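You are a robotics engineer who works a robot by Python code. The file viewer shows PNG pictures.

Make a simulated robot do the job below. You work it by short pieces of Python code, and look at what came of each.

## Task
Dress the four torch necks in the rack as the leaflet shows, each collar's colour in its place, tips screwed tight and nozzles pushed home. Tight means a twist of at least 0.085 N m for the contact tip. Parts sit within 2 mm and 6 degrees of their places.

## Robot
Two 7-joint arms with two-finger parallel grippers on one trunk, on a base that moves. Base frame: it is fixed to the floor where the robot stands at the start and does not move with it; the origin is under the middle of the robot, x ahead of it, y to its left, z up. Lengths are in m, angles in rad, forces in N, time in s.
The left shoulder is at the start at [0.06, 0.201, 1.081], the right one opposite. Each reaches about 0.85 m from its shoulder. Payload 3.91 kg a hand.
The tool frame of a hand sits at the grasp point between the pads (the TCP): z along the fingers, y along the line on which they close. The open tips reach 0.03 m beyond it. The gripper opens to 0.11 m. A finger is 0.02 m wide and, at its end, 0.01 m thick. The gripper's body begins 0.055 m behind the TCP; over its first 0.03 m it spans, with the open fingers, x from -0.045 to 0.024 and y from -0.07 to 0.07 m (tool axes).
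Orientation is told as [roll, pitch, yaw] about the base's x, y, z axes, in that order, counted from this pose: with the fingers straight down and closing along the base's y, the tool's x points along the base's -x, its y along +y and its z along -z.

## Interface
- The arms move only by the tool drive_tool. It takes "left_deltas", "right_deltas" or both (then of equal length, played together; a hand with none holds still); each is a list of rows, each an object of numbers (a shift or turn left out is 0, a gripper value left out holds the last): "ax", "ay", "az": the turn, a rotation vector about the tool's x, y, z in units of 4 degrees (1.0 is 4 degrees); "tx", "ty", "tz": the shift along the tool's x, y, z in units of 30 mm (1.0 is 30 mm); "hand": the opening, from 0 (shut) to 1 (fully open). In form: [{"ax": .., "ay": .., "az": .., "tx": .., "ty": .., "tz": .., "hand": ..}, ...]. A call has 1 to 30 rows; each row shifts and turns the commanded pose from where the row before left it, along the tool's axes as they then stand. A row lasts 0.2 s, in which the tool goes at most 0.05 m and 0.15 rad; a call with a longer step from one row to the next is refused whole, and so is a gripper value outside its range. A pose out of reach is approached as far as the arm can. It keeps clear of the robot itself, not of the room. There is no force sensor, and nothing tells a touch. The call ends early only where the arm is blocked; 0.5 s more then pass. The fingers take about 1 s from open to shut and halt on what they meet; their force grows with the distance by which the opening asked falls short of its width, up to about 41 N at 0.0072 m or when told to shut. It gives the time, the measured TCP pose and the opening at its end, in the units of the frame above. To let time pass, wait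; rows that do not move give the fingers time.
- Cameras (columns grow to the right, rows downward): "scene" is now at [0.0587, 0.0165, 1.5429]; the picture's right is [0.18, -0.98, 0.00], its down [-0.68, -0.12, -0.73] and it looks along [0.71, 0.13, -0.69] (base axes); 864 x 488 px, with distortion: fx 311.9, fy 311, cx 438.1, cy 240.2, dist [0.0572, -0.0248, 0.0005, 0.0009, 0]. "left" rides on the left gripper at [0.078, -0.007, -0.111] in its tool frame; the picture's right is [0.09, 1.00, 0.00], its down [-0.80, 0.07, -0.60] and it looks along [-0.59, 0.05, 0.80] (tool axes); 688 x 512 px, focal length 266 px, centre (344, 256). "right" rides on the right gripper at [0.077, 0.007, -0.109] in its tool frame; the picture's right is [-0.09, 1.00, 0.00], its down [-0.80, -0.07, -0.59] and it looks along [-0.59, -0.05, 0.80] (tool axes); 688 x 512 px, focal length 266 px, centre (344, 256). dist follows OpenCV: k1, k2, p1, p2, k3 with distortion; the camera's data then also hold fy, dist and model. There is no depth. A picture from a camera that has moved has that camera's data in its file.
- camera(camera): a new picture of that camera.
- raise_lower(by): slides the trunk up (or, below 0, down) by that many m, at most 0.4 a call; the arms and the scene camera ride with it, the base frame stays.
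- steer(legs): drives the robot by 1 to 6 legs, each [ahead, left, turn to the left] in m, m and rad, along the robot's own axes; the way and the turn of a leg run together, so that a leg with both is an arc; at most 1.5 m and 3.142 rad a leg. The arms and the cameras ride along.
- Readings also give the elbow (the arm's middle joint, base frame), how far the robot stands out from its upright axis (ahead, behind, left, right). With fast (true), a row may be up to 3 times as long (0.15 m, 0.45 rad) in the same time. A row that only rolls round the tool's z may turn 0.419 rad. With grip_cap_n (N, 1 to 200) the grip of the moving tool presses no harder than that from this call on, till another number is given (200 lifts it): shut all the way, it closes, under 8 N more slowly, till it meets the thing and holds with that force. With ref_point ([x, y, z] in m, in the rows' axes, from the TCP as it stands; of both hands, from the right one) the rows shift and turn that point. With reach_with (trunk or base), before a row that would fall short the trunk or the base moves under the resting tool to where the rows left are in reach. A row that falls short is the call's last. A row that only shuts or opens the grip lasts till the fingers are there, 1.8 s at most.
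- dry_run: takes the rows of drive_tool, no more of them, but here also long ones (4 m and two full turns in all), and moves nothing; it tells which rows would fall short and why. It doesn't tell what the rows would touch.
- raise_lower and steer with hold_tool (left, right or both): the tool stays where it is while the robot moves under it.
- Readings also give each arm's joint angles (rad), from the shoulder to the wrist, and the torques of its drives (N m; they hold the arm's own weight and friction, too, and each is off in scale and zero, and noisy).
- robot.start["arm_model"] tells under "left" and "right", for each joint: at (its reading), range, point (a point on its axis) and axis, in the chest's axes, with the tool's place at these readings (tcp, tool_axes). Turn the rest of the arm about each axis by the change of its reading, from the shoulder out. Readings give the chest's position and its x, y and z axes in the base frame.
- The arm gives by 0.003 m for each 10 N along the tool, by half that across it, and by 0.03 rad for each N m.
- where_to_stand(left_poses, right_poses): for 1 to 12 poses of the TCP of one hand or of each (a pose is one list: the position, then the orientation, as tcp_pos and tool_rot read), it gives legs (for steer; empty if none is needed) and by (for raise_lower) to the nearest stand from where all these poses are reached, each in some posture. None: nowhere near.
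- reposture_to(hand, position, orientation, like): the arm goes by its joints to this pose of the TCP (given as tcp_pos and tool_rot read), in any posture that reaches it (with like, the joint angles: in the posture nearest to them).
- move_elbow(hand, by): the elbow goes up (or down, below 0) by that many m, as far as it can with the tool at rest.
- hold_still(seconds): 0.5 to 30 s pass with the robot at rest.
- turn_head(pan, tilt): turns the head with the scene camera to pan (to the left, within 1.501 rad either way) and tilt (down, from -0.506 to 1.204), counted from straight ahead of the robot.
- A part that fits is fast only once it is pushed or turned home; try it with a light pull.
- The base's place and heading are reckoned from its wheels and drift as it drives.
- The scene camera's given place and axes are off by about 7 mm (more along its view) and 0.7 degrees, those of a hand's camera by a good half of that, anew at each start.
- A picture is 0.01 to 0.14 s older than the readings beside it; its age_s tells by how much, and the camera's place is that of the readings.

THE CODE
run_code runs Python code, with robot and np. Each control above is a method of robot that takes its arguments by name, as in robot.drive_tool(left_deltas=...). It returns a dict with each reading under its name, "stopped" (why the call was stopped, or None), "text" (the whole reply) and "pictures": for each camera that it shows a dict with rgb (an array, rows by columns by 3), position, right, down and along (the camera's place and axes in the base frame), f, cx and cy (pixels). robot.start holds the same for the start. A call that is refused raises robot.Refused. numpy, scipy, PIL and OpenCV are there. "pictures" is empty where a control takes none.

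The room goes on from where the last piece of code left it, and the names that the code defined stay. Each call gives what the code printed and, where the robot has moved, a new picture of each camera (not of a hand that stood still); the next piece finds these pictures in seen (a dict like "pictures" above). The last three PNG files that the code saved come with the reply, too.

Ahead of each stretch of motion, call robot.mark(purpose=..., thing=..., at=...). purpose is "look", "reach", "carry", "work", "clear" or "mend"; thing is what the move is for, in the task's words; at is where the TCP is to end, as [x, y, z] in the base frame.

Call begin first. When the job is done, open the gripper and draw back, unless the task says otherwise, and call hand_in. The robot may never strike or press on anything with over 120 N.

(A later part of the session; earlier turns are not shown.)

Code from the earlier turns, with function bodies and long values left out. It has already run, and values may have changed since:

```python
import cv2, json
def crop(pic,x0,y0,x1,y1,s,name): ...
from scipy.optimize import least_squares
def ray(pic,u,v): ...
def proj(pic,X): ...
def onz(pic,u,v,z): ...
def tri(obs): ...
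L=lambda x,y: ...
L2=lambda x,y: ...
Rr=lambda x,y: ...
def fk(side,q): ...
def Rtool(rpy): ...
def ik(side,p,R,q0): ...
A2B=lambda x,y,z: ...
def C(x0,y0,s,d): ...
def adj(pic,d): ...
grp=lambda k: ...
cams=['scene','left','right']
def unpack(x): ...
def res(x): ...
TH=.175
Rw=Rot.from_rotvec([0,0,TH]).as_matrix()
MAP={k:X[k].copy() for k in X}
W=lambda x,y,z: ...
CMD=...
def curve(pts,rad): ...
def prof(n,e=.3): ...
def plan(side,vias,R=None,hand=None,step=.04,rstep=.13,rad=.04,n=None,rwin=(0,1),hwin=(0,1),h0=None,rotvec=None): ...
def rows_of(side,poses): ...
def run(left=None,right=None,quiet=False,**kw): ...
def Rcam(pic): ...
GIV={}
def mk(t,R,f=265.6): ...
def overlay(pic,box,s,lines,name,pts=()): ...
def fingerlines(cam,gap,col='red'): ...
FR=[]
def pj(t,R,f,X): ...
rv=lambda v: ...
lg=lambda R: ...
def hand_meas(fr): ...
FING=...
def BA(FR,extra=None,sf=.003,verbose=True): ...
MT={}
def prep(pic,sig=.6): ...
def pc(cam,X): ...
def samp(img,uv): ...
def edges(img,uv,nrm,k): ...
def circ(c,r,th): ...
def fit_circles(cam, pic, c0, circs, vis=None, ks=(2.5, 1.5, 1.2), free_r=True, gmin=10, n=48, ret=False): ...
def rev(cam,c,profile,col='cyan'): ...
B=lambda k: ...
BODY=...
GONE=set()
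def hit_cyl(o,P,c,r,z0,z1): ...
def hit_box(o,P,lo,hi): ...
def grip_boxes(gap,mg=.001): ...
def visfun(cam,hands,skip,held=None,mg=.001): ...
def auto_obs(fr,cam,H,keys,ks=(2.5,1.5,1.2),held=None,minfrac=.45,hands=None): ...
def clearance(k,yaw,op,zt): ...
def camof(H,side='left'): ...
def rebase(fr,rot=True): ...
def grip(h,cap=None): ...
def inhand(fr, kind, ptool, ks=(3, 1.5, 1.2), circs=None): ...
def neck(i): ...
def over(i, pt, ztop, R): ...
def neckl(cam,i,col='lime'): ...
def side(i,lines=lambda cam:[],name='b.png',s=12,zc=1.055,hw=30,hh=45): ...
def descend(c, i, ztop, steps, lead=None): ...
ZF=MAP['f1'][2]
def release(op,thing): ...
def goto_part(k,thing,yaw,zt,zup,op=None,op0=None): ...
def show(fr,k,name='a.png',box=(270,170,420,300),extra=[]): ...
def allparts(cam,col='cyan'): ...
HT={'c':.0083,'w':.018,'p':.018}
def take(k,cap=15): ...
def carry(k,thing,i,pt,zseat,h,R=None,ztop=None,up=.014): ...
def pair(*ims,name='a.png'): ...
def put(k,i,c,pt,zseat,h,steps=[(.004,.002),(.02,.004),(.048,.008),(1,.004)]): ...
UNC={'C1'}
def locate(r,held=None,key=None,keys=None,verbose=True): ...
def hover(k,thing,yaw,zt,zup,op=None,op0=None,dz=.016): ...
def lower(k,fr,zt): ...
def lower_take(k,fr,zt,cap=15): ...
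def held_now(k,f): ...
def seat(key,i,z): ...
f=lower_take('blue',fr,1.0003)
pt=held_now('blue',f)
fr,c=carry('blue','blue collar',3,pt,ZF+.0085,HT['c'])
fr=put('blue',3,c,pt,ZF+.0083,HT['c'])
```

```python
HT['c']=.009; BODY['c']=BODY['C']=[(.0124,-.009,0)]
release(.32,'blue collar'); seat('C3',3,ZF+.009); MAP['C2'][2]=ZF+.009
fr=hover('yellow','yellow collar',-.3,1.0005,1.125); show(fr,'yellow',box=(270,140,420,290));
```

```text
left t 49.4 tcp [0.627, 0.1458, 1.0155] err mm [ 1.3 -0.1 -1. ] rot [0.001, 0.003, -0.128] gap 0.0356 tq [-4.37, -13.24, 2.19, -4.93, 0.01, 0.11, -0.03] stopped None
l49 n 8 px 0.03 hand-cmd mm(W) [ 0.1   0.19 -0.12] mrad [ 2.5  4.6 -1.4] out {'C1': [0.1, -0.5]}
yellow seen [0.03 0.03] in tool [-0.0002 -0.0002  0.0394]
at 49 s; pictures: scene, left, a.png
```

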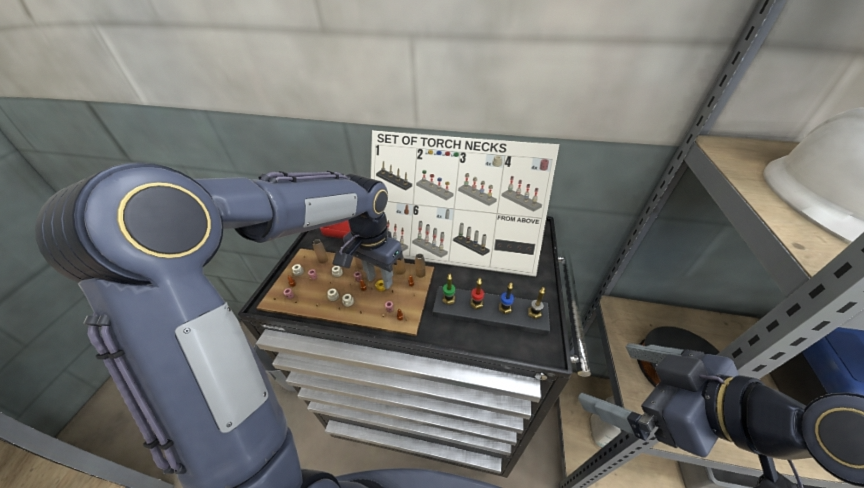

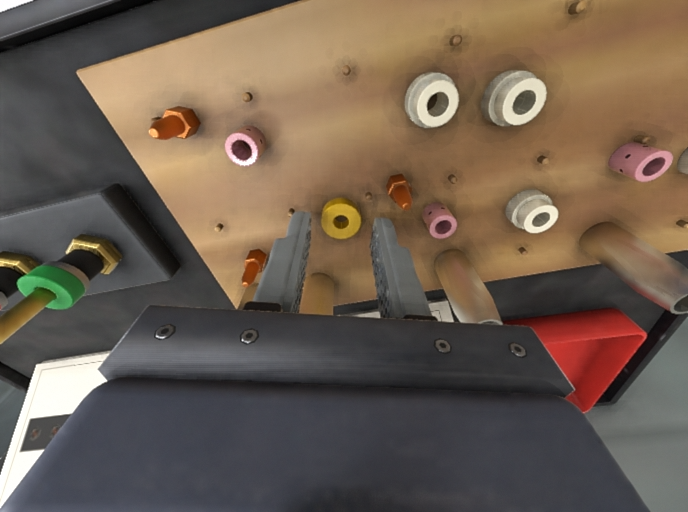

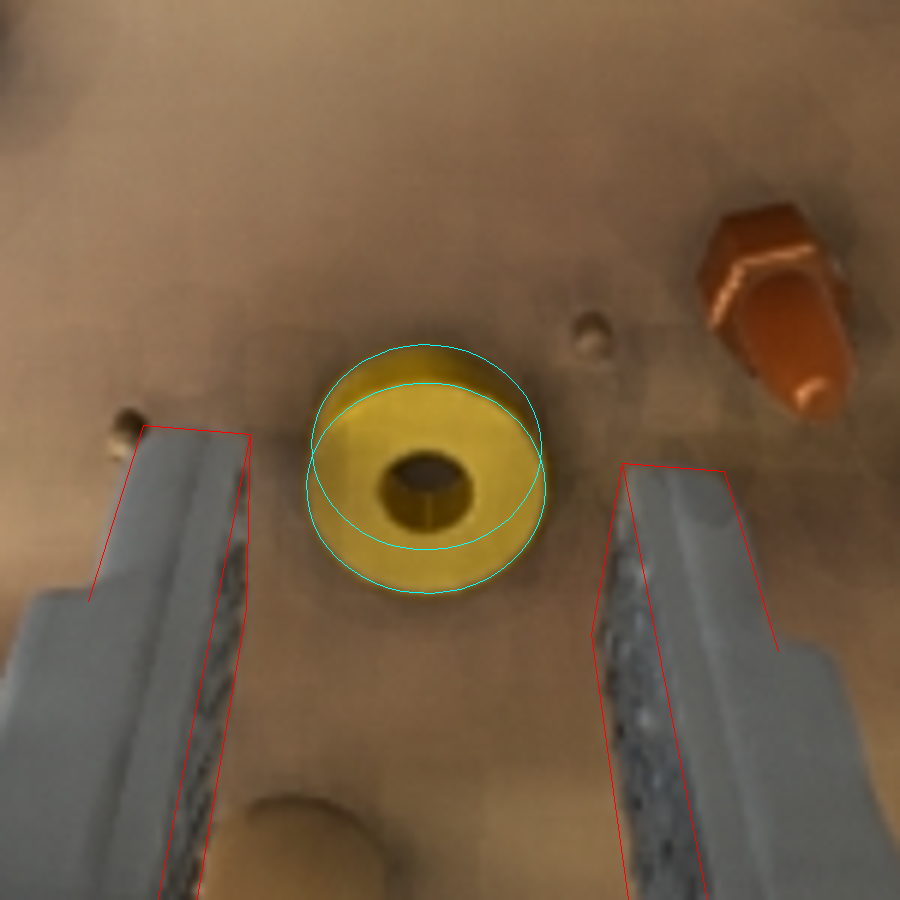

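```python
def lower_take(k,fr,zt,cap=15,op=None):
    p,R=CMD['left']; d=np.r_[MAP[k][:2],zt]-fr['H'][0]
    ps=plan('left',[p+[d[0],d[1],d[2]*.4],p+d],step=.008,rad=.004,hand=op); ps+=[(ps[-1][0],R,None),(ps[-1][0],R,0)]
    r=run(left=ps,grip_cap_n=cap); GONE.add(k)
    f=locate(r,held=(k,(MAP[k]-np.r_[MAP[k][:2],zt])@R)); FR.append(f)
    return f
f=lower_take('yellow',fr,1.0005,op=.29); pt=held_now('yellow',f)
assert .02<f['S']['left_finger_gap']<.026
fr,c=carry('yellow','yellow collar',4,pt,ZF+.009,HT['c'])
```

```text
left t 51.6 tcp [0.6256, 0.1453, 1.0009] err mm [-0.  -0.4  0.3] rot [-0.003, 0.001, -0.124] gap 0.0238 tq [-4.82, -12.59, 2.35, -5.45, 0.0, 0.09, 0.0] stopped None
l52 n 5 px 0.06 hand-cmd mm(W) [-0.63 -0.21  0.95] mrad [-2.4  3.4  0. ] out {}
in hand [-0.0011 -0.      0.0245] moved [ 0.3724 -0.7373  0.    ] [0.0124 0.0048] (0.8229166666666666, 0.1031030128705162)
left t 55.1 tcp [0.6714, -0.1906, 1.1019] err mm [ 0.4 -0.1  0.9] rot [0.003, 0.005, 0.175] gap 0.0238 tq [-4.46, -16.35, 2.15, -5.93, 0.07, -0.08, -0.02] stopped None
l55 n 5 px 0.09 hand-cmd mm(W) [0.01 0.95 0.37] mrad [ 3.8  5.7 -0.5] out {'C1': [-0.5, -0.3], 'C2': [-0.8, -0.1], 'C3': [-0.5, -0.1]}
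off neck mm (W) [-0.1346  1.073 ] slip [0.0063 0.0293 0.0001] [0.0125 0.0048] (0.8333333333333334, 0.07658228257043545)
at 55 s; pictures: scene, left, a.png
```

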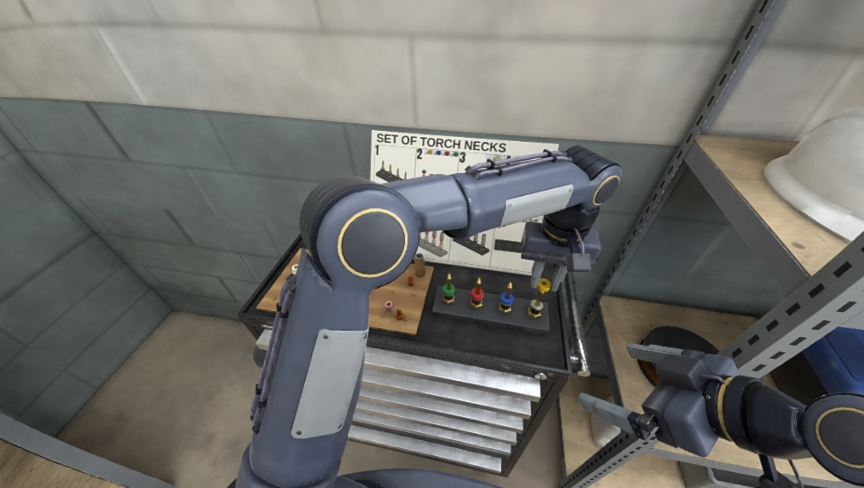

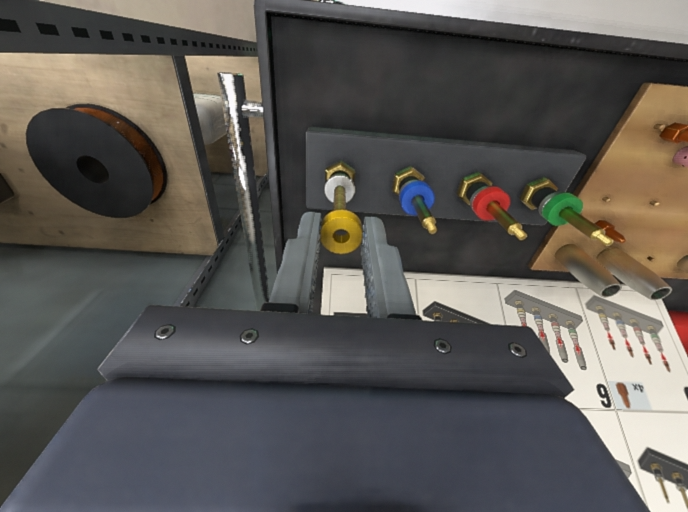

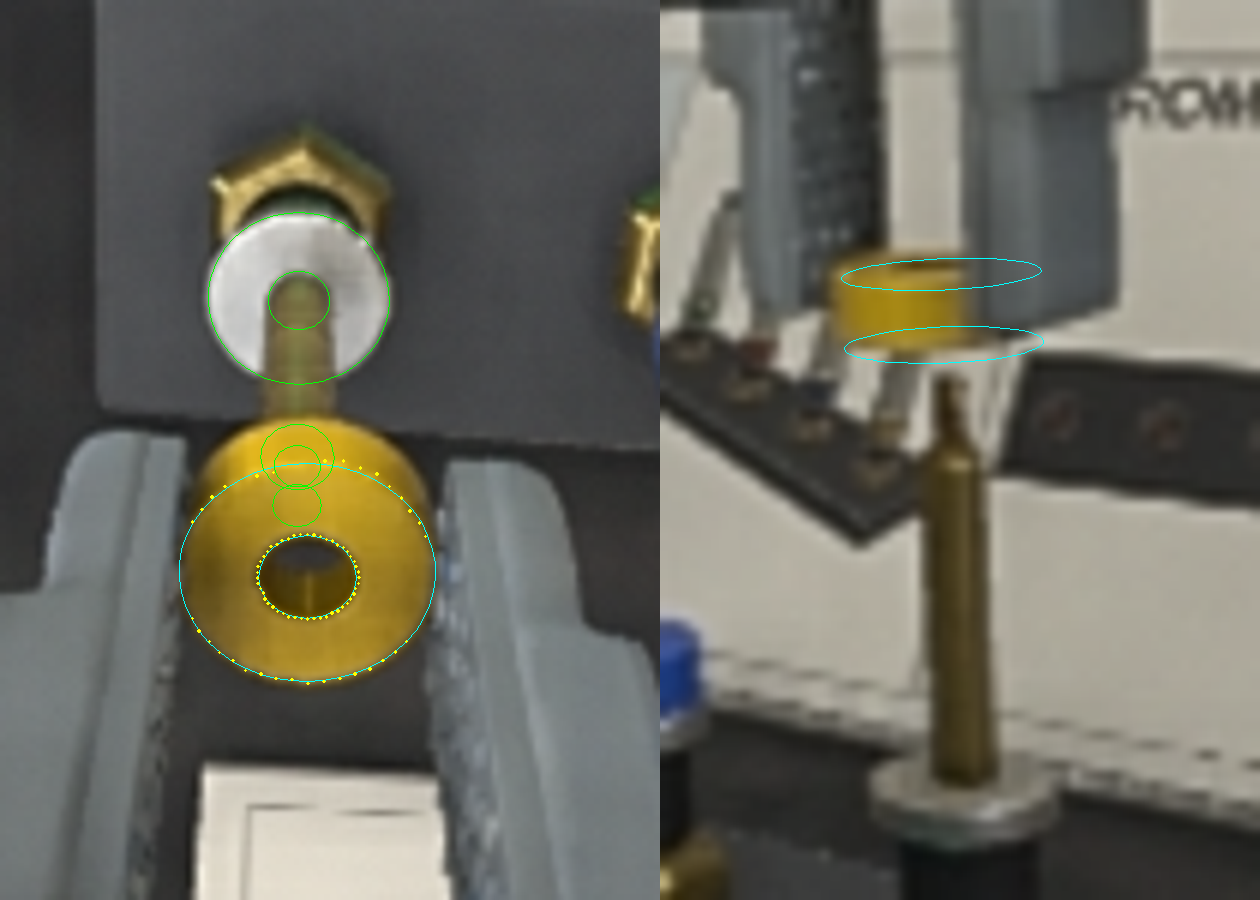

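```python
from scipy.sparse import lil_matrix
def BA(FR,sf=.003,verbose=True):
    names=sorted({k for f in FR for k in f['obs']}); groups=sorted({grp(k) for k in names}); nn=len(names); ng=len(groups); N0=2*nn+ng+25
    HM=[hand_meas(f) if f['cam']!='scene' else None for f in FR]; ix={k:j for j,k in enumerate(names)}; gi=np.array([groups.index(grp(k)) for k in names])
    D=[(np.array([ix[k] for k in f['obs']],int),np.array([v[0] for v in f['obs'].values()]).reshape(-1,2),np.array([v[1] for v in f['obs'].values()]).reshape(-1,1)) for f in FR]
    def un(x):
        i=2*nn+ng; return np.c_[x[:2*nn].reshape(-1,2),x[2*nn:i][gi]],x[i:i+18].reshape(3,6),x[i+18:i+21],x[i+21:i+23],x[i+23:i+25],x[i+25:].reshape(-1,6)
    def mount(c,m): t,R=GIV[c]; d=m[cams.index(c)]; return t+d[:3],R@rv(d[3:])
    def res(x,keep=None):
        X,m,dr,df,fo,n=un(x); out=[]; Ms={c:mount(c,m) for c in('left','right')}
        for j,f in enumerate(FR):
            Pw=X[D[j][0]]; uv,sg=D[j][1:]
            if f['st']==0: Pw=Pw@rv([0,0,dr[2]]).T+[dr[0],dr[1],0]
            if f['cam']=='scene':
                e=proj(adj(f['pic'],m[0]+n[j]),Pw)-uv; o=[n[j]/np.array([.0006]*3+[.001]*3)]
            else:
                a,b=HM[j]; p=a[0]+n[j,:3]; R=rv(n[j,3:])@a[1]; t,Rm=Ms[f['cam']]; ff=265.6*(1+df[cams.index(f['cam'])-1])
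                e=pj(p+R@t,R@Rm,ff,Pw)-uv; o=[n[j,:3]/.0006,n[j,3:]/.0017,(p-b[0])/.0006,lg(R@b[1].T)/.0012]
                if keep: f['H']=(p,R); f['C']=mk(p+R@t,R@Rm,ff)
            if keep: f['e']=dict(zip(f['obs'],e))
            out.append(np.concatenate(o+[(e/sg).ravel()]))
        o=[(m/np.array([[.004]*3+[.007]*3,[.003]*3+[.004]*3,[.003]*3+[.004]*3])).ravel(),dr/[.005,.005,.01],df/sf,fo/.0005]
        o.append(((pj(*Ms['left'],265.6*(1+df[0]),np.array([a for a,b in FING])+[fo[0],0,fo[1]])-np.array([b for a,b in FING]))/.5).ravel())
        for k in names:
            if len(k)==2 and k[1] in '1234' and k[0] in 'sCWPTN': o.append((X[ix[k]]-X[ix['f'+k[1]]])[:2]/(.0001 if k[0]=='s' else .0005))
        out.append(np.concatenate(o)); return out if keep else np.concatenate(out)
    x=np.r_[np.array([MAP[k][:2] for k in names]).ravel(),[np.mean([MAP[k][2] for k in names if grp(k)==g]) for g in groups],np.zeros(25+6*len(FR))]
    Hs=[f.get('H') for f in FR]; off=np.r_[0,np.cumsum([len(o) for o in res(x,1)])]
    for j,f in enumerate(FR):
        if Hs[j] is not None: x[N0+6*j:N0+6*j+6]=np.r_[Hs[j][0]-HM[j][0][0],lg(Hs[j][1]@HM[j][0][1].T)]
    for c in('left','right'): i=2*nn+ng+6*cams.index(c); x[i:i+6]=np.r_[MT[c][0]-GIV[c][0],lg(GIV[c][1].T@MT[c][1])]
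    x[2*nn+ng:2*nn+ng+6]=[-.0055,-.0004,.0052,.0022,-.0179,-.0072]
    for it in range(6):
        r0=res(x); J=np.zeros((len(r0),len(x))); h=1e-6
        for i in range(N0): y=x.copy(); y[i]+=h; J[:,i]=(res(y)-r0)/h
        for a in range(6):
            y=x.copy(); y[N0+a::6]+=h; d=(res(y)-r0)/h
            for j in range(len(FR)): J[off[j]:off[j+1],N0+6*j+a]=d[off[j]:off[j+1]]
        w=1/np.sqrt(1+(r0/1.5)**2); A=J.T@(J*w[:,None]); x=x-np.linalg.solve(A,J.T@(w*r0))
    r0=np.concatenate(res(x,1)); X,m,dr,df,fo,n=un(x); old={k:MAP[k].copy() for k in names}
    for k in names: MAP[k]=X[ix[k]].copy()
    for i,c in enumerate(('left','right')): MT[c]=(*mount(c,m),265.6*(1+df[i]))
    sd=np.sqrt(np.diag(np.linalg.inv(A)))
    for k in list(UNC):
        if sum(k in f['obs'] for f in FR)>=2: UNC.discard(k)
    if verbose:
        print('rms',np.sqrt(np.mean(r0**2)).round(3),{g:round(float(v),5) for g,v in zip(groups,x[2*nn:2*nn+ng])}); print(m[1:],df,fo); print('sd',sd[2*nn+ng+6:2*nn+ng+12]*1e3,sd[2*nn+ng+21:2*nn+ng+23]*1e3)
        print('shift mm',np.mean([MAP[k]-old[k] for k in names],0)*1e3); print([(f['key'],float(np.sqrt(np.mean(np.square(list(f['e'].values())))).round(2))) for f in FR if f['e']])
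        print({k:((MAP[k]-MAP['f'+k[1]])@Rw*1e3).round(2).tolist() for k in names if len(k)==2 and k[0] in 'sCWPTN'})
BA(FR); ZF=MAP['f1'][2]
print([ (MAP['f%d'%i]@Rw) for i in (1,2,3,4)])
REF_R=cv2.cvtColor(np.asarray(FR[7]['pic']['rgb']).astype(np.uint8),cv2.COLOR_RGB2GRAY).astype(np.float32)
def rshift(pic):
    g=cv2.cvtColor(np.asarray(pic['rgb']).astype(np.uint8),cv2.COLOR_RGB2GRAY).astype(np.float32); a=REF_R[150:202,262:395]; b=g[150:202,262:395]
    M=np.eye(2,3,dtype=np.float32); cc,M=cv2.findTransformECC(a,b,M,cv2.MOTION_TRANSLATION,(3,50,1e-5),None,3); return M[:,2]
def side(i,lines=lambda cam:[],name='b.png',s=12,zc=1.055,hw=30,hh=45):
    pic=robot.camera(camera='right')['pictures']['right']; cam=FR[7]['C']; u,v=pc(cam,np.r_[neck(i)[:2],zc])[0].astype(int); sh=rshift(pic)
    im=overlay(pic,(u-hw,v-hh,u+hw,v+hh),s,[(uv+sh,col) for uv,col in lines(cam)],None).rotate(180)
    if name: im.save(name)
    return pic,im
f=FR[-2]; pt=held_now('yellow',f); fr=FR[-1]; c,pt2,rr,q,pts=inhand(fr,'c',pt); print('off neck',((c-neck(4))@Rw*1e3))
pic,_=side(4,lambda cam:rev(cam,c,[(.0124,0),(.0124,-.009)])+neckl(cam,4),'a.png'); print(rshift(pic))
```

```text
rms 0.608 {'C': 1.01823, 'b': 0.9667, 'c': 0.97648, 'f': 1.00895, 'n': 1.02957, 'p': 0.98544, 'r': 0.9767, 's': 1.06231, 't': 0.9977, 'w': 0.9854}
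[[ 0.0039  0.0006  0.0057 -0.0062  0.0042  0.0018]
 [ 0.003  -0.0019 -0.0103 -0.0015  0.0008  0.0056]] [ 0.0005 -0.0011] [-0.0001 -0.0001]
sd [0.3337 0.1602 0.6016 0.7049 0.5522 0.6569] [1.0536 2.3635]
shift mm [ 0.6139 -0.0449 -0.4483]
[('s0', 0.21), ('l0', 0.23), ('r0', 0.23), ('l1', 0.17), ('r1', 0.18), ('s1', 0.23), ('l2', 0.22), ('r2', 0.26), ('l8', 0.04), ('l9', 0.03), ('l10', 0.03), ('l13', 0.04), ('l15', 0.05), ('l20', 0.04), ('l23', 0.02), ('l25', 0.09), ('l29', 0.04), ('l32', 0.06), ('l36', 0.03), ('l39', 0.02), ('l43', 0.07), ('l45', 0.03), ('l49', 0.05), ('l52', 0.05), ('l55', 0.06)]
{'C1': [-0.09, 0.41, 9.28], 'C2': [-0.2, 0.53, 9.28], 'C3': [-0.19, 0.38, 9.28], 's1': [0.02, 0.03, 53.36], 's2': [0.05, 0.05, 53.36], 's3': [0.02, 0.0, 53.36], 's4': [0.02, 0.01, 53.36]}
[array([ 0.6279, -0.1255,  1.009 ]), array([ 0.6282, -0.1855,  1.009 ]), array([ 0.6285, -0.2454,  1.009 ]), array([ 0.6287, -0.3053,  1.009 ])]
in hand [-0.0016  0.      0.0249] moved [ 0.4023 -0.7349  0.    ] [0.0125 0.0049] (0.8229166666666666, 0.10018557715936359)
off neck [-0.12    1.1254 40.8898]
[0.579  0.0262]
at 55 s; pictures: a.png
```

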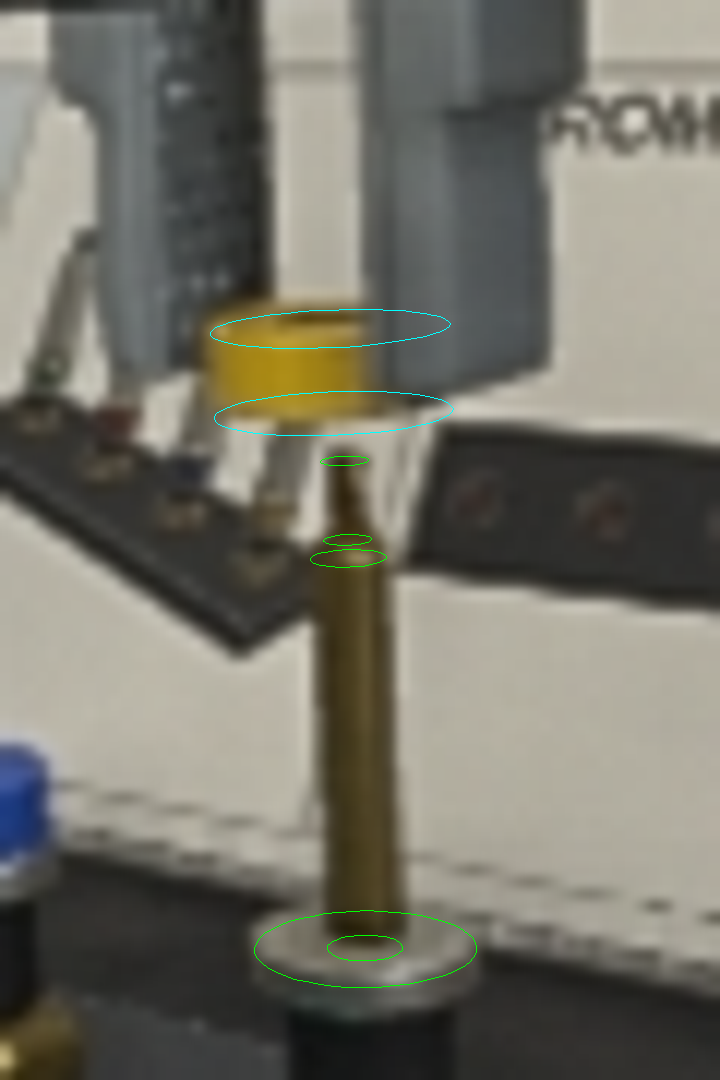

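```python
ZS=ZF+.0545
fr=put('yellow',4,c,pt,ZF+.0088,HT['c'])
for k in('w1','w2','w3','w4'): print(k,[(round(float(y),1),*map(str,clearance(k,TH+y,.031,.971))) for y in np.arange(-1.2,1.3,.3)])
```

```text
left t 58.1 tcp [0.6702, -0.1924, 1.042] err mm [-1.1 -0.8 -0.3] rot [-0.003, 0.005, 0.175] gap 0.0238 tq [-4.76, -15.88, 2.08, -5.61, 0.03, 0.24, 0.01] stopped None
l58 n 3 px 0.09 hand-cmd mm(W) [-0.95 -0.07  0.86] mrad [-3.7  4.  -1.1] out {}
expected top: off mm [-0.4774 -0.3741] above flange 9.300424888758485
w1 [(-1.2, '2.8', 't1'), (-0.9, '3.8', 't1'), (-0.6, '7.5', 'p2'), (-0.3, '8.9', 'pin'), (0.0, '6.2', 'pin'), (0.3, '1.8', 'pin'), (0.6, '-1.5', 'pin'), (0.9, '-1.5', 'pin'), (1.2, '-1.5', 'pin')]
w2 [(-1.2, '3.1', 'pin'), (-0.9, '6.3', 'pin'), (-0.6, '13.5', 'pin'), (-0.3, '18.8', 'pin'), (0.0, '17.5', 'n2'), (0.3, '13.4', 'n2'), (0.6, '11.5', 'pin'), (0.9, '4.4', 'pin'), (1.2, '2.8', 'pin')]
w3 [(-1.2, '9.5', 'pin'), (-0.9, '4.2', 'w4'), (-0.6, '-0.1', 'w4'), (-0.3, '1.7', 'w4'), (0.0, '1.2', 'w4'), (0.3, '0.5', 'w4'), (0.6, '6.3', 'w4'), (0.9, '10.7', 'pin'), (1.2, '9.0', 'pin')]
w4 [(-1.2, '7.6', 'pin'), (-0.9, '4.2', 'w3'), (-0.6, '-0.1', 'w3'), (-0.3, '1.7', 'w3'), (0.0, '1.2', 'w3'), (0.3, '0.5', 'w3'), (0.6, '-1.0', 'pin'), (0.9, '-1.5', 'pin'), (1.2, '-1.5', 'pin')]
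at 58 s; pictures: scene, left, a.png
```

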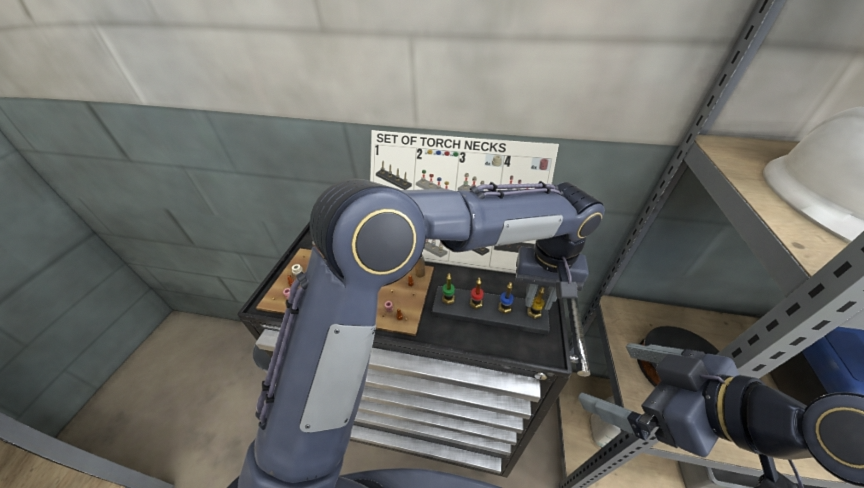

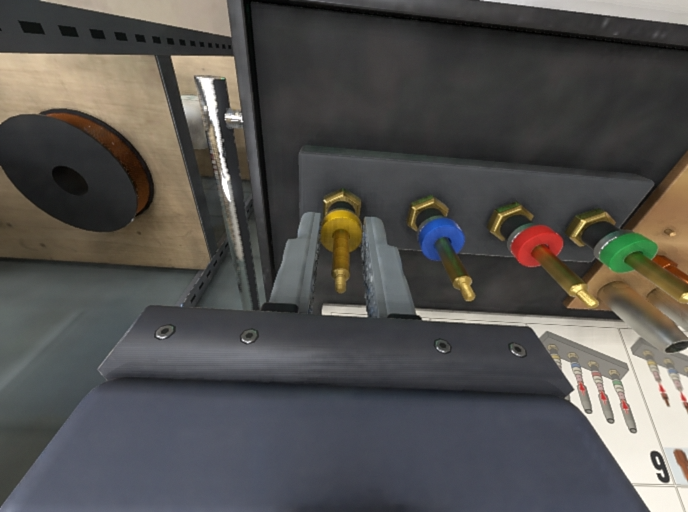

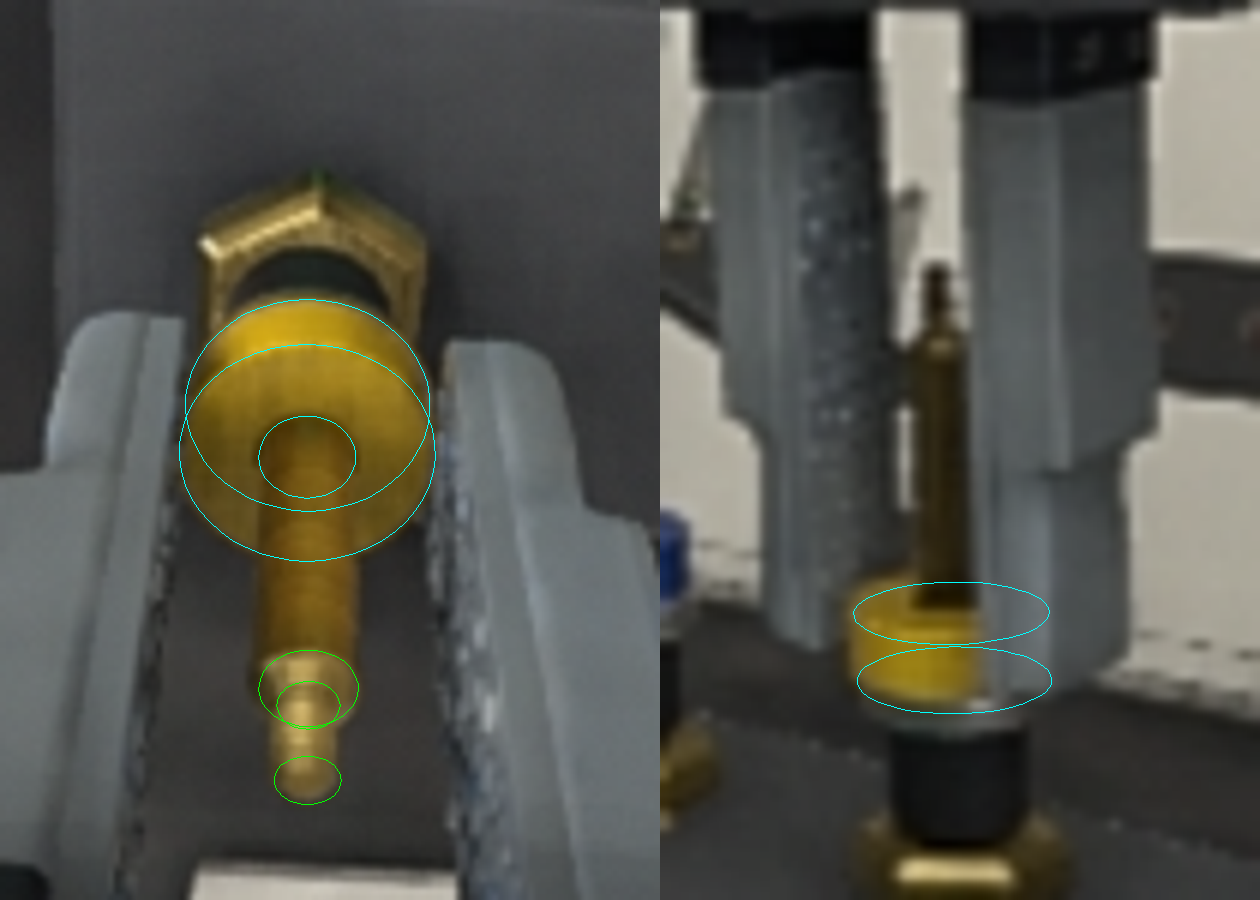

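```python
release(.32,'yellow collar'); seat('C4',4,MAP['C1'][2])
ZW=MAP['w4'][2]-.007+.03
fr=hover('w4','white insulator',0,ZW,1.125,op=.25,dz=.015); show(fr,'w4',box=(270,140,420,290));
```

```text
left t 64.2 tcp [0.5629, 0.1915, 1.0224] err mm [ 0.1 -1.  -1. ] rot [0.003, 0.003, 0.173] gap 0.0278 tq [-3.92, -10.61, 1.86, -5.35, -0.02, 0.11, 0.03] stopped None
l64 n 6 px 0.03 hand-cmd mm(W) [ 0.34 -0.3  -0.59] mrad [ 0.7  4.2 -1.9] out {}
w4 seen [-0.01  0.03] in tool [0.0002 0.0003 0.0374]
at 64 s; pictures: scene, left, a.png
```

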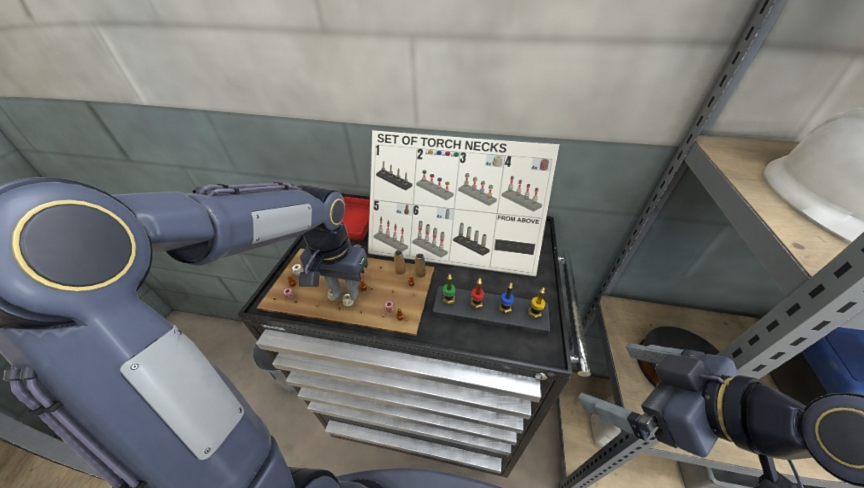

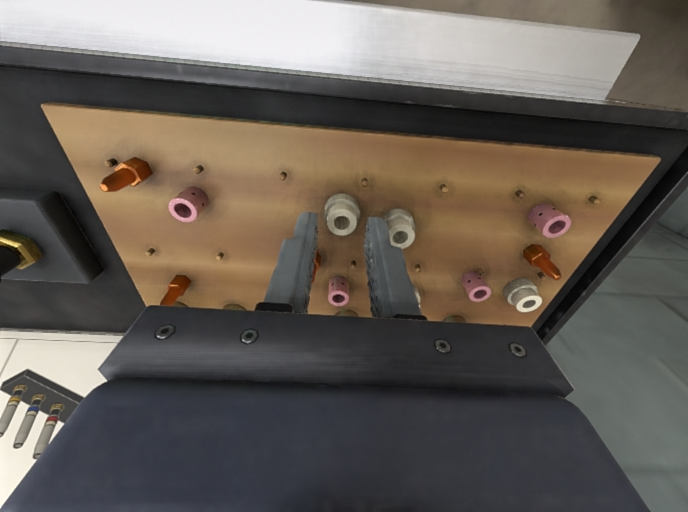

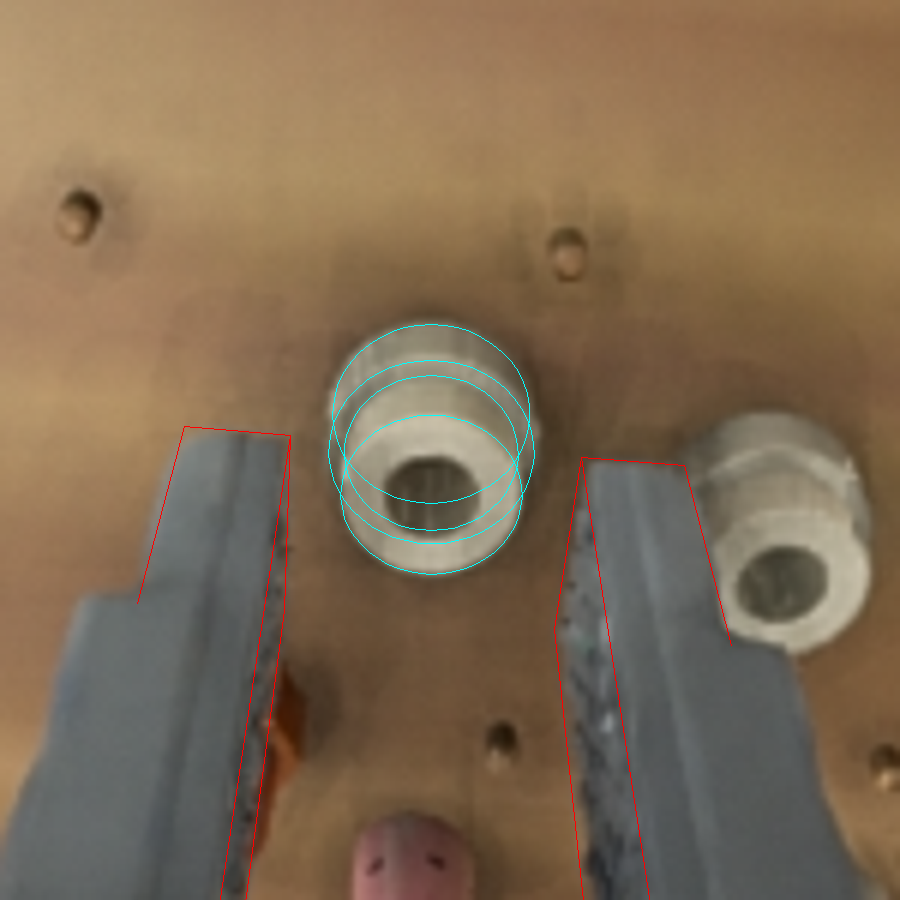

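```python
def sil(cam,c,r,zs,sg):
    d=c[:2]-cam['position'][:2]; D=np.linalg.norm(d); a=np.arctan2(d[1],d[0])+sg*(np.pi/2+np.arcsin(np.asarray(r)/D))
    return np.c_[c[0]+r*np.cos(a)*np.ones(len(zs)),c[1]+r*np.sin(a)*np.ones(len(zs)),zs]
def sil_meas(fr,c,r,zs,vis,k=1.5):
    cam=fr['C']; img=prep(fr['pic']); out=[]
    for sg in(-1,1):
        P3=sil(cam,c,r,zs,sg); uv=pc(cam,P3); t=pc(cam,P3+[0,0,.001])-uv; t/=np.linalg.norm(t,axis=1)[:,None]; nr=np.c_[t[:,1],-t[:,0]]
        o=pc(cam,sil(cam,c,r+.001,zs,sg))-uv; sc=(o*nr).sum(1); d,gr=edges(img,uv,nr,k)
        ok=(gr>10)&vis(P3,uv,0)&(uv[:,0]>2)&(uv[:,0]<686)
        out.append(np.where(ok,d/sc,np.nan))   # mm outward
    return out
res_={}
for i in(1,2,3,4):
    A=[];b=[]
    for f in FR:
        if f['cam']!='left' or f['st']==0: continue
        c=neck(i)
        if (c-f['C']['position'])@f['C']['along']<.05 or np.linalg.norm(c-f['C']['position'])>.3: continue
        hd=f.get('held'); hd=(hd[0],f['H'][0]+f['H'][1]@hd[1]) if hd else None
        vis=visfun(f['C'],[(f['H'],f['S']['left_finger_gap'])],'s%d'%i,hd)
        lo,hi=sil_meas(f,c,.004,ZF+np.linspace(.028,.041,12),vis)
        if np.isfinite(lo).sum()>5 and np.isfinite(hi).sum()>5:
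            d=c[:2]-f['C']['position'][:2]; d/=np.linalg.norm(d); nrm=np.array([-d[1],d[0]])@Rw[:2,:2]
            off=(np.nanmedian(hi)-np.nanmedian(lo))/2; A.append(nrm); b.append(off); print(i,f['key'],nrm.round(2),round(off,2),'r',round(4+(np.nanmedian(hi)+np.nanmedian(lo))/2,2))
    print('neck',i,np.linalg.lstsq(np.array(A),np.array(b),rcond=None)[0])
```

```text
1 l2 [0.63 0.78] -0.09 r 4.26
1 l15 [-0.07  1.  ] 0.16 r 4.3
1 l29 [-0.62  0.78] -0.23 r 4.42
1 l43 [-0.84  0.54] -0.1 r 4.32
1 l55 [-0.91  0.4 ] -0.05 r 4.33
neck 1 [ 0.0753 -0.0354]
2 l2 [0.82 0.57] -0.12 r 4.08
2 l29 [-0.07  1.  ] 0.09 r 3.86
2 l32 [-0.07  1.  ] 0.2 r 4.19
2 l55 [-0.84  0.55] -0.21 r 4.43
neck 2 [0.0445 0.0457]
3 l15 [0.81 0.59] 0.06 r 4.02
3 l29 [0.54 0.84] 0.03 r 4.1
3 l32 [0.54 0.84] 0.24 r 3.94
3 l55 [-0.62  0.78] -0.22 r 4.46
neck 3 [ 0.2264 -0.0477]
4 l32 [0.81 0.59] 0.06 r 4.4
4 l43 [0.55 0.83] 0.24 r 4.29
4 l58 [-0.07  1.  ] 0.23 r 3.7
neck 4 [-0.0552  0.256 ]
at 64 s; pictures: none, as the robot has not moved
```

```python
fr=FR[-1]
f=lower_take('w4',fr,ZW); pt=held_now('w4',f)
assert .015<f['S']['left_finger_gap']<.024
fr,c=carry('w4','white insulator',1,pt,ZF+.027,HT['w'])
```

```text
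left t 66.6 tcp [0.5621, 0.1922, 1.0083] err mm [-0.4 -0.5 -0.7] rot [0.001, 0.005, 0.173] gap 0.0175 tq [-4.06, -10.34, 1.86, -4.15, -0.02, -0.02, 0.04] stopped None
l67 n 3 px 0.01 hand-cmd mm(W) [ 0.14 -0.37 -0.31] mrad [ 1.2  6.2 -1.4] out {}
in hand [-0.0007  0.      0.0233] moved [0.3403 0.0225 0.    ] [0.0091 0.0049] (0.78125, 0.08899946073769159)
left t 69.4 tcp [0.6392, -0.0155, 1.1089] err mm [-0.3 -1.1  0.2] rot [0.003, 0.005, 0.173] gap 0.0175 tq [-3.93, -12.25, 2.1, -5.73, 0.07, -0.08, -0.06] stopped None
l69 n 12 px 0.06 hand-cmd mm(W) [-0.34 -1.1   0.31] mrad [ 2.6  5.7 -1.2] out {}
off neck mm (W) [-0.379  -1.0195] slip [-0.0905  0.0242 -0.0005] [0.0092 0.0049] (0.8229166666666666, 0.10135192296333637)
at 69 s; pictures: scene, left, a.png
```

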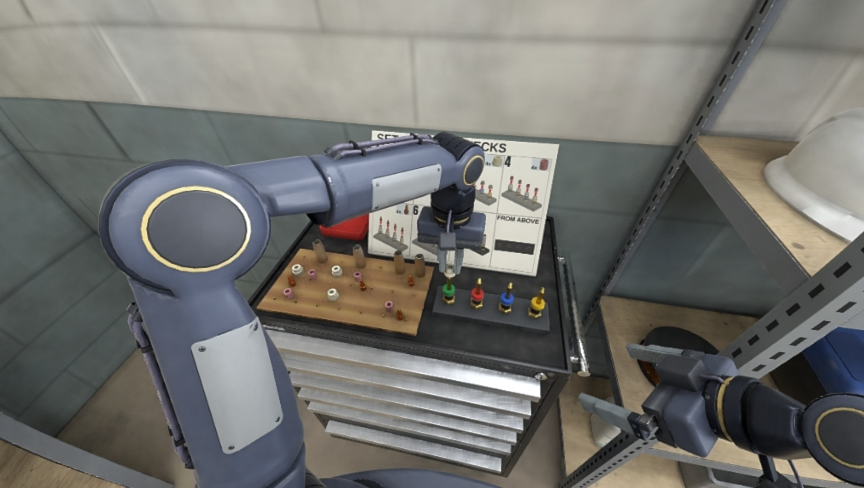

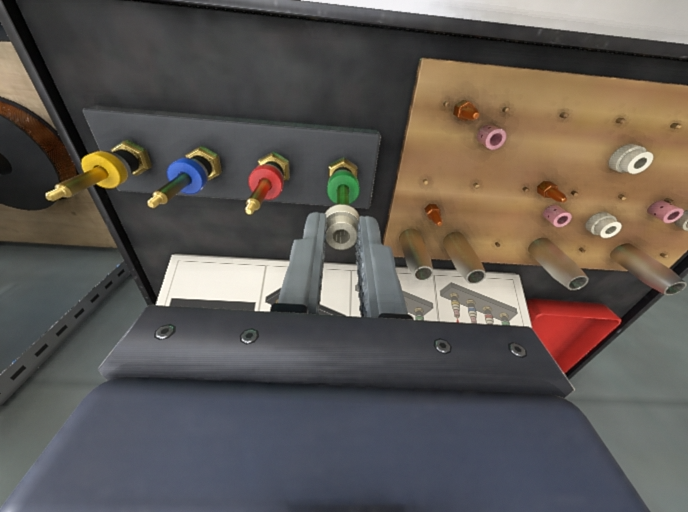

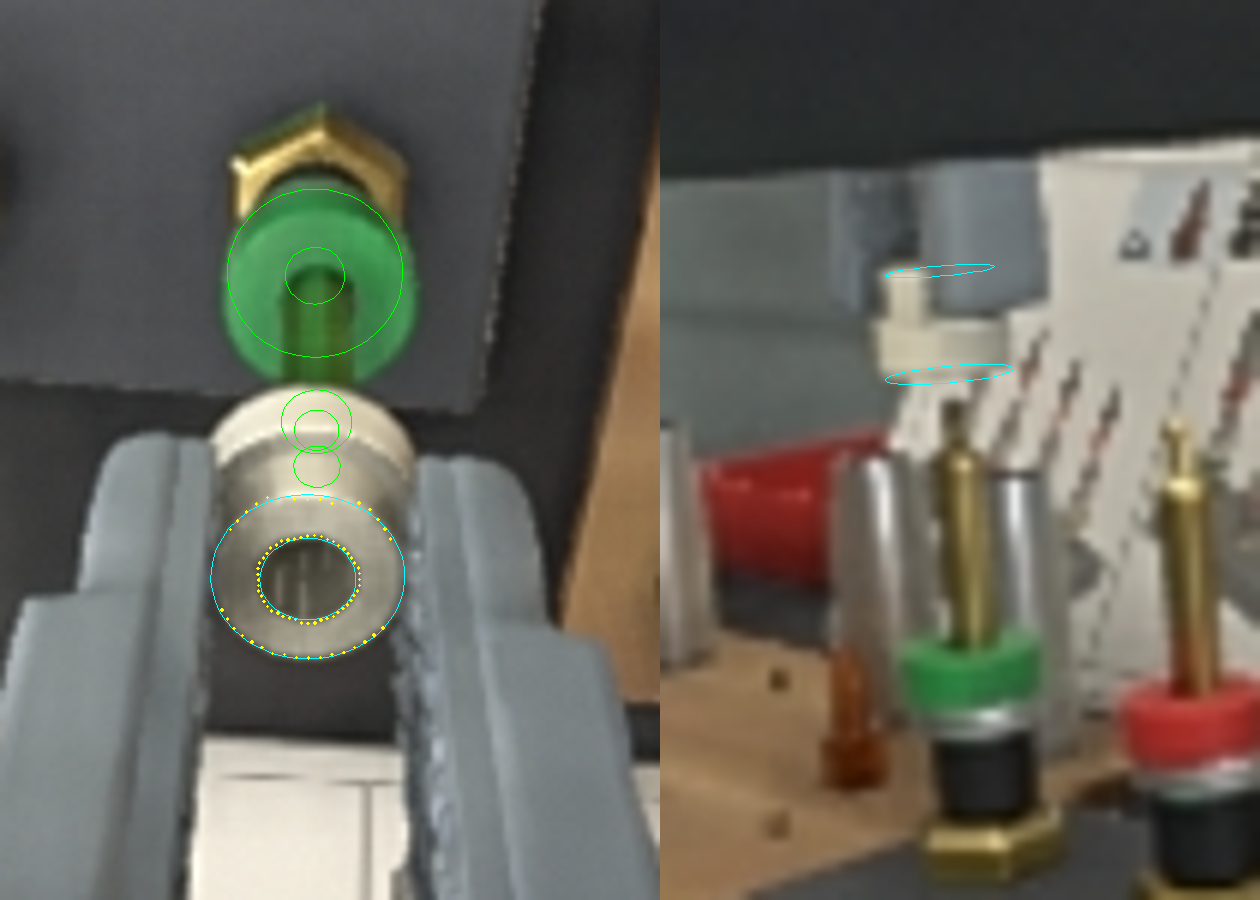

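```python
ST=[(.004,.002),(.018,.004),(.040,.008),(1,.004)]
def soft(c,i,g=.75): n_=neck(i); return np.r_[n_[:2]+g*(c-n_)[:2],c[2]]
fr=put('w4',1,soft(c,1),pt,ZF+.0268,HT['w'],ST)
```

```text
left t 71.7 tcp [0.6403, -0.016, 1.0588] err mm [ 0.6 -2.4  0.1] rot [0.001, 0.005, 0.173] gap 0.0175 tq [-3.93, -11.66, 1.85, -4.68, 0.08, -0.07, -0.06] stopped None
l72 n 6 px 0.09 hand-cmd mm(W) [ 0.41 -1.05  0.52] mrad [ 2.3  5.2 -1.2] out {}
expected top: off mm [ 0.574  -0.2341] above flange 27.007985653300757
at 72 s; pictures: scene, left, a.png
```

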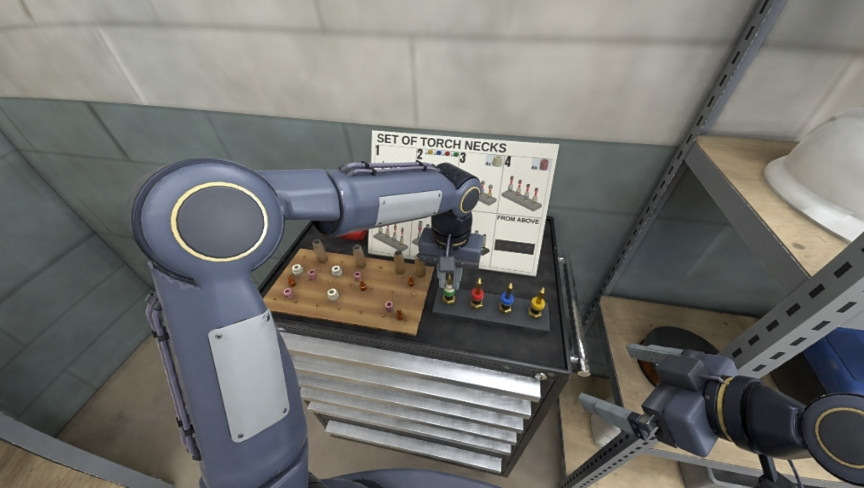

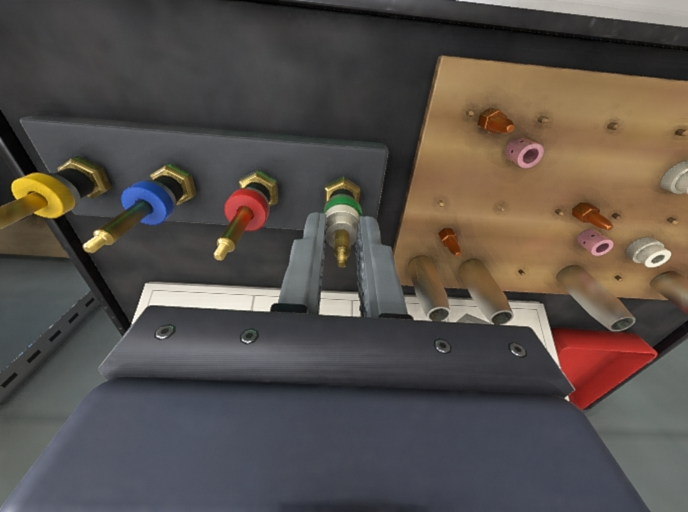

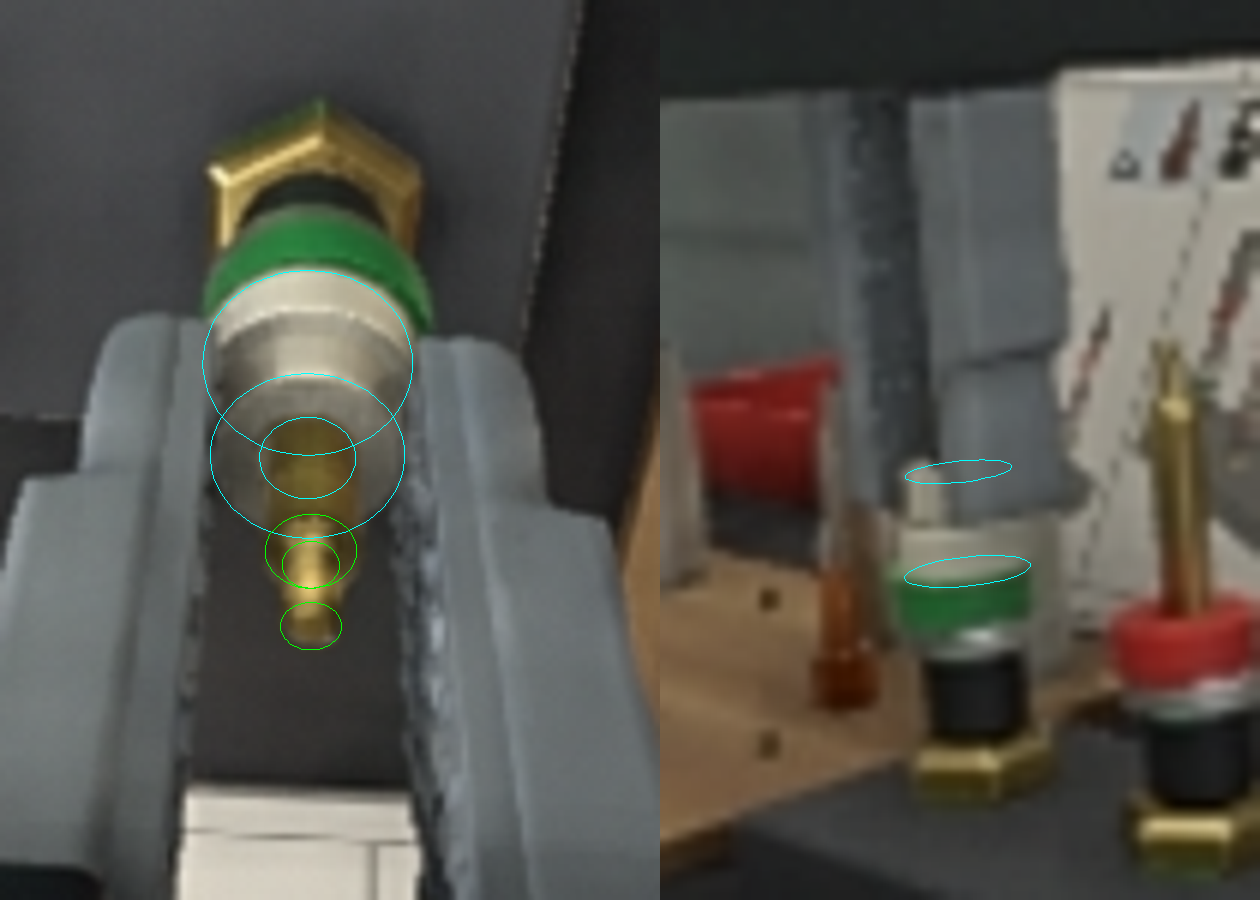

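```python
def fetch(k,thing,yaw,zt,i,zseat,gaprng,op=None,zup=1.125):
    global fr,pt,c
    fr=hover(k,thing,yaw,zt,zup,op=op,dz=.015)
    if not(k in fr['e'] and np.abs(fr['e'][k]).max()<1): print('PART NOT WHERE EXPECTED'); show(fr,k,box=(240,110,450,300)); return
    f=lower_take(k,fr,zt); pt=held_now(k,f)
    assert gaprng[0]<f['S']['left_finger_gap']<gaprng[1]
    fr,c=carry(k,thing,i,pt,zseat,HT[grp(k)])
release(.25,'white insulator'); seat('W1',1,ZF+.027)
fetch('w3','white insulator',0,ZW,2,ZF+.027,(.015,.024))
```

```text
left t 75.1 tcp [0.5645, 0.2301, 1.0212] err mm [ 0.9 -1.3 -2.2] rot [0.001, 0.005, 0.173] gap 0.0276 tq [-3.89, -11.15, 1.82, -5.16, -0.05, 0.03, 0.02] stopped None
l75 n 5 px 0.01 hand-cmd mm(W) [ 1.01 -0.18 -0.81] mrad [ 1.4  5.9 -2. ] out {}
w3 seen [-0.04  0.05] in tool [0.0008 0.0001 0.0372]
left t 77.7 tcp [0.5625, 0.2309, 1.0083] err mm [-0.1 -0.5 -0.9] rot [-0.004, 0.001, 0.172] gap 0.0175 tq [-3.42, -10.83, 1.91, -4.35, 0.03, 0.03, -0.06] stopped None
l78 n 3 px 0.02 hand-cmd mm(W) [ 0.2  -0.15 -0.35] mrad [-3.8  2.7 -2.6] out {}
in hand [-0.001   0.      0.0235] moved [ 0.1529 -0.034   0.    ] [0.0092 0.0048] (0.6770833333333334, 0.08444623152540068)
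left t 81.2 tcp [0.6505, -0.0756, 1.1067] err mm [ 0.6 -2.2 -2.2] rot [0.0, 0.004, 0.173] gap 0.0174 tq [-4.57, -13.36, 2.12, -6.03, 0.0, 0.03, -0.05] stopped None
l81 n 7 px 0.05 hand-cmd mm(W) [-0.18 -0.61 -0.88] mrad [-0.5  4.7 -0.7] out {'C4': [0.1, 0.5], 'W1': [0.5, -0.0]}
off neck mm (W) [-0.2037 -0.5942] slip [-0.0852  0.0304 -0.0004] [0.0091 0.0048] (0.8020833333333334, 0.0861341333307236)
at 81 s; pictures: scene, left, a.png
```

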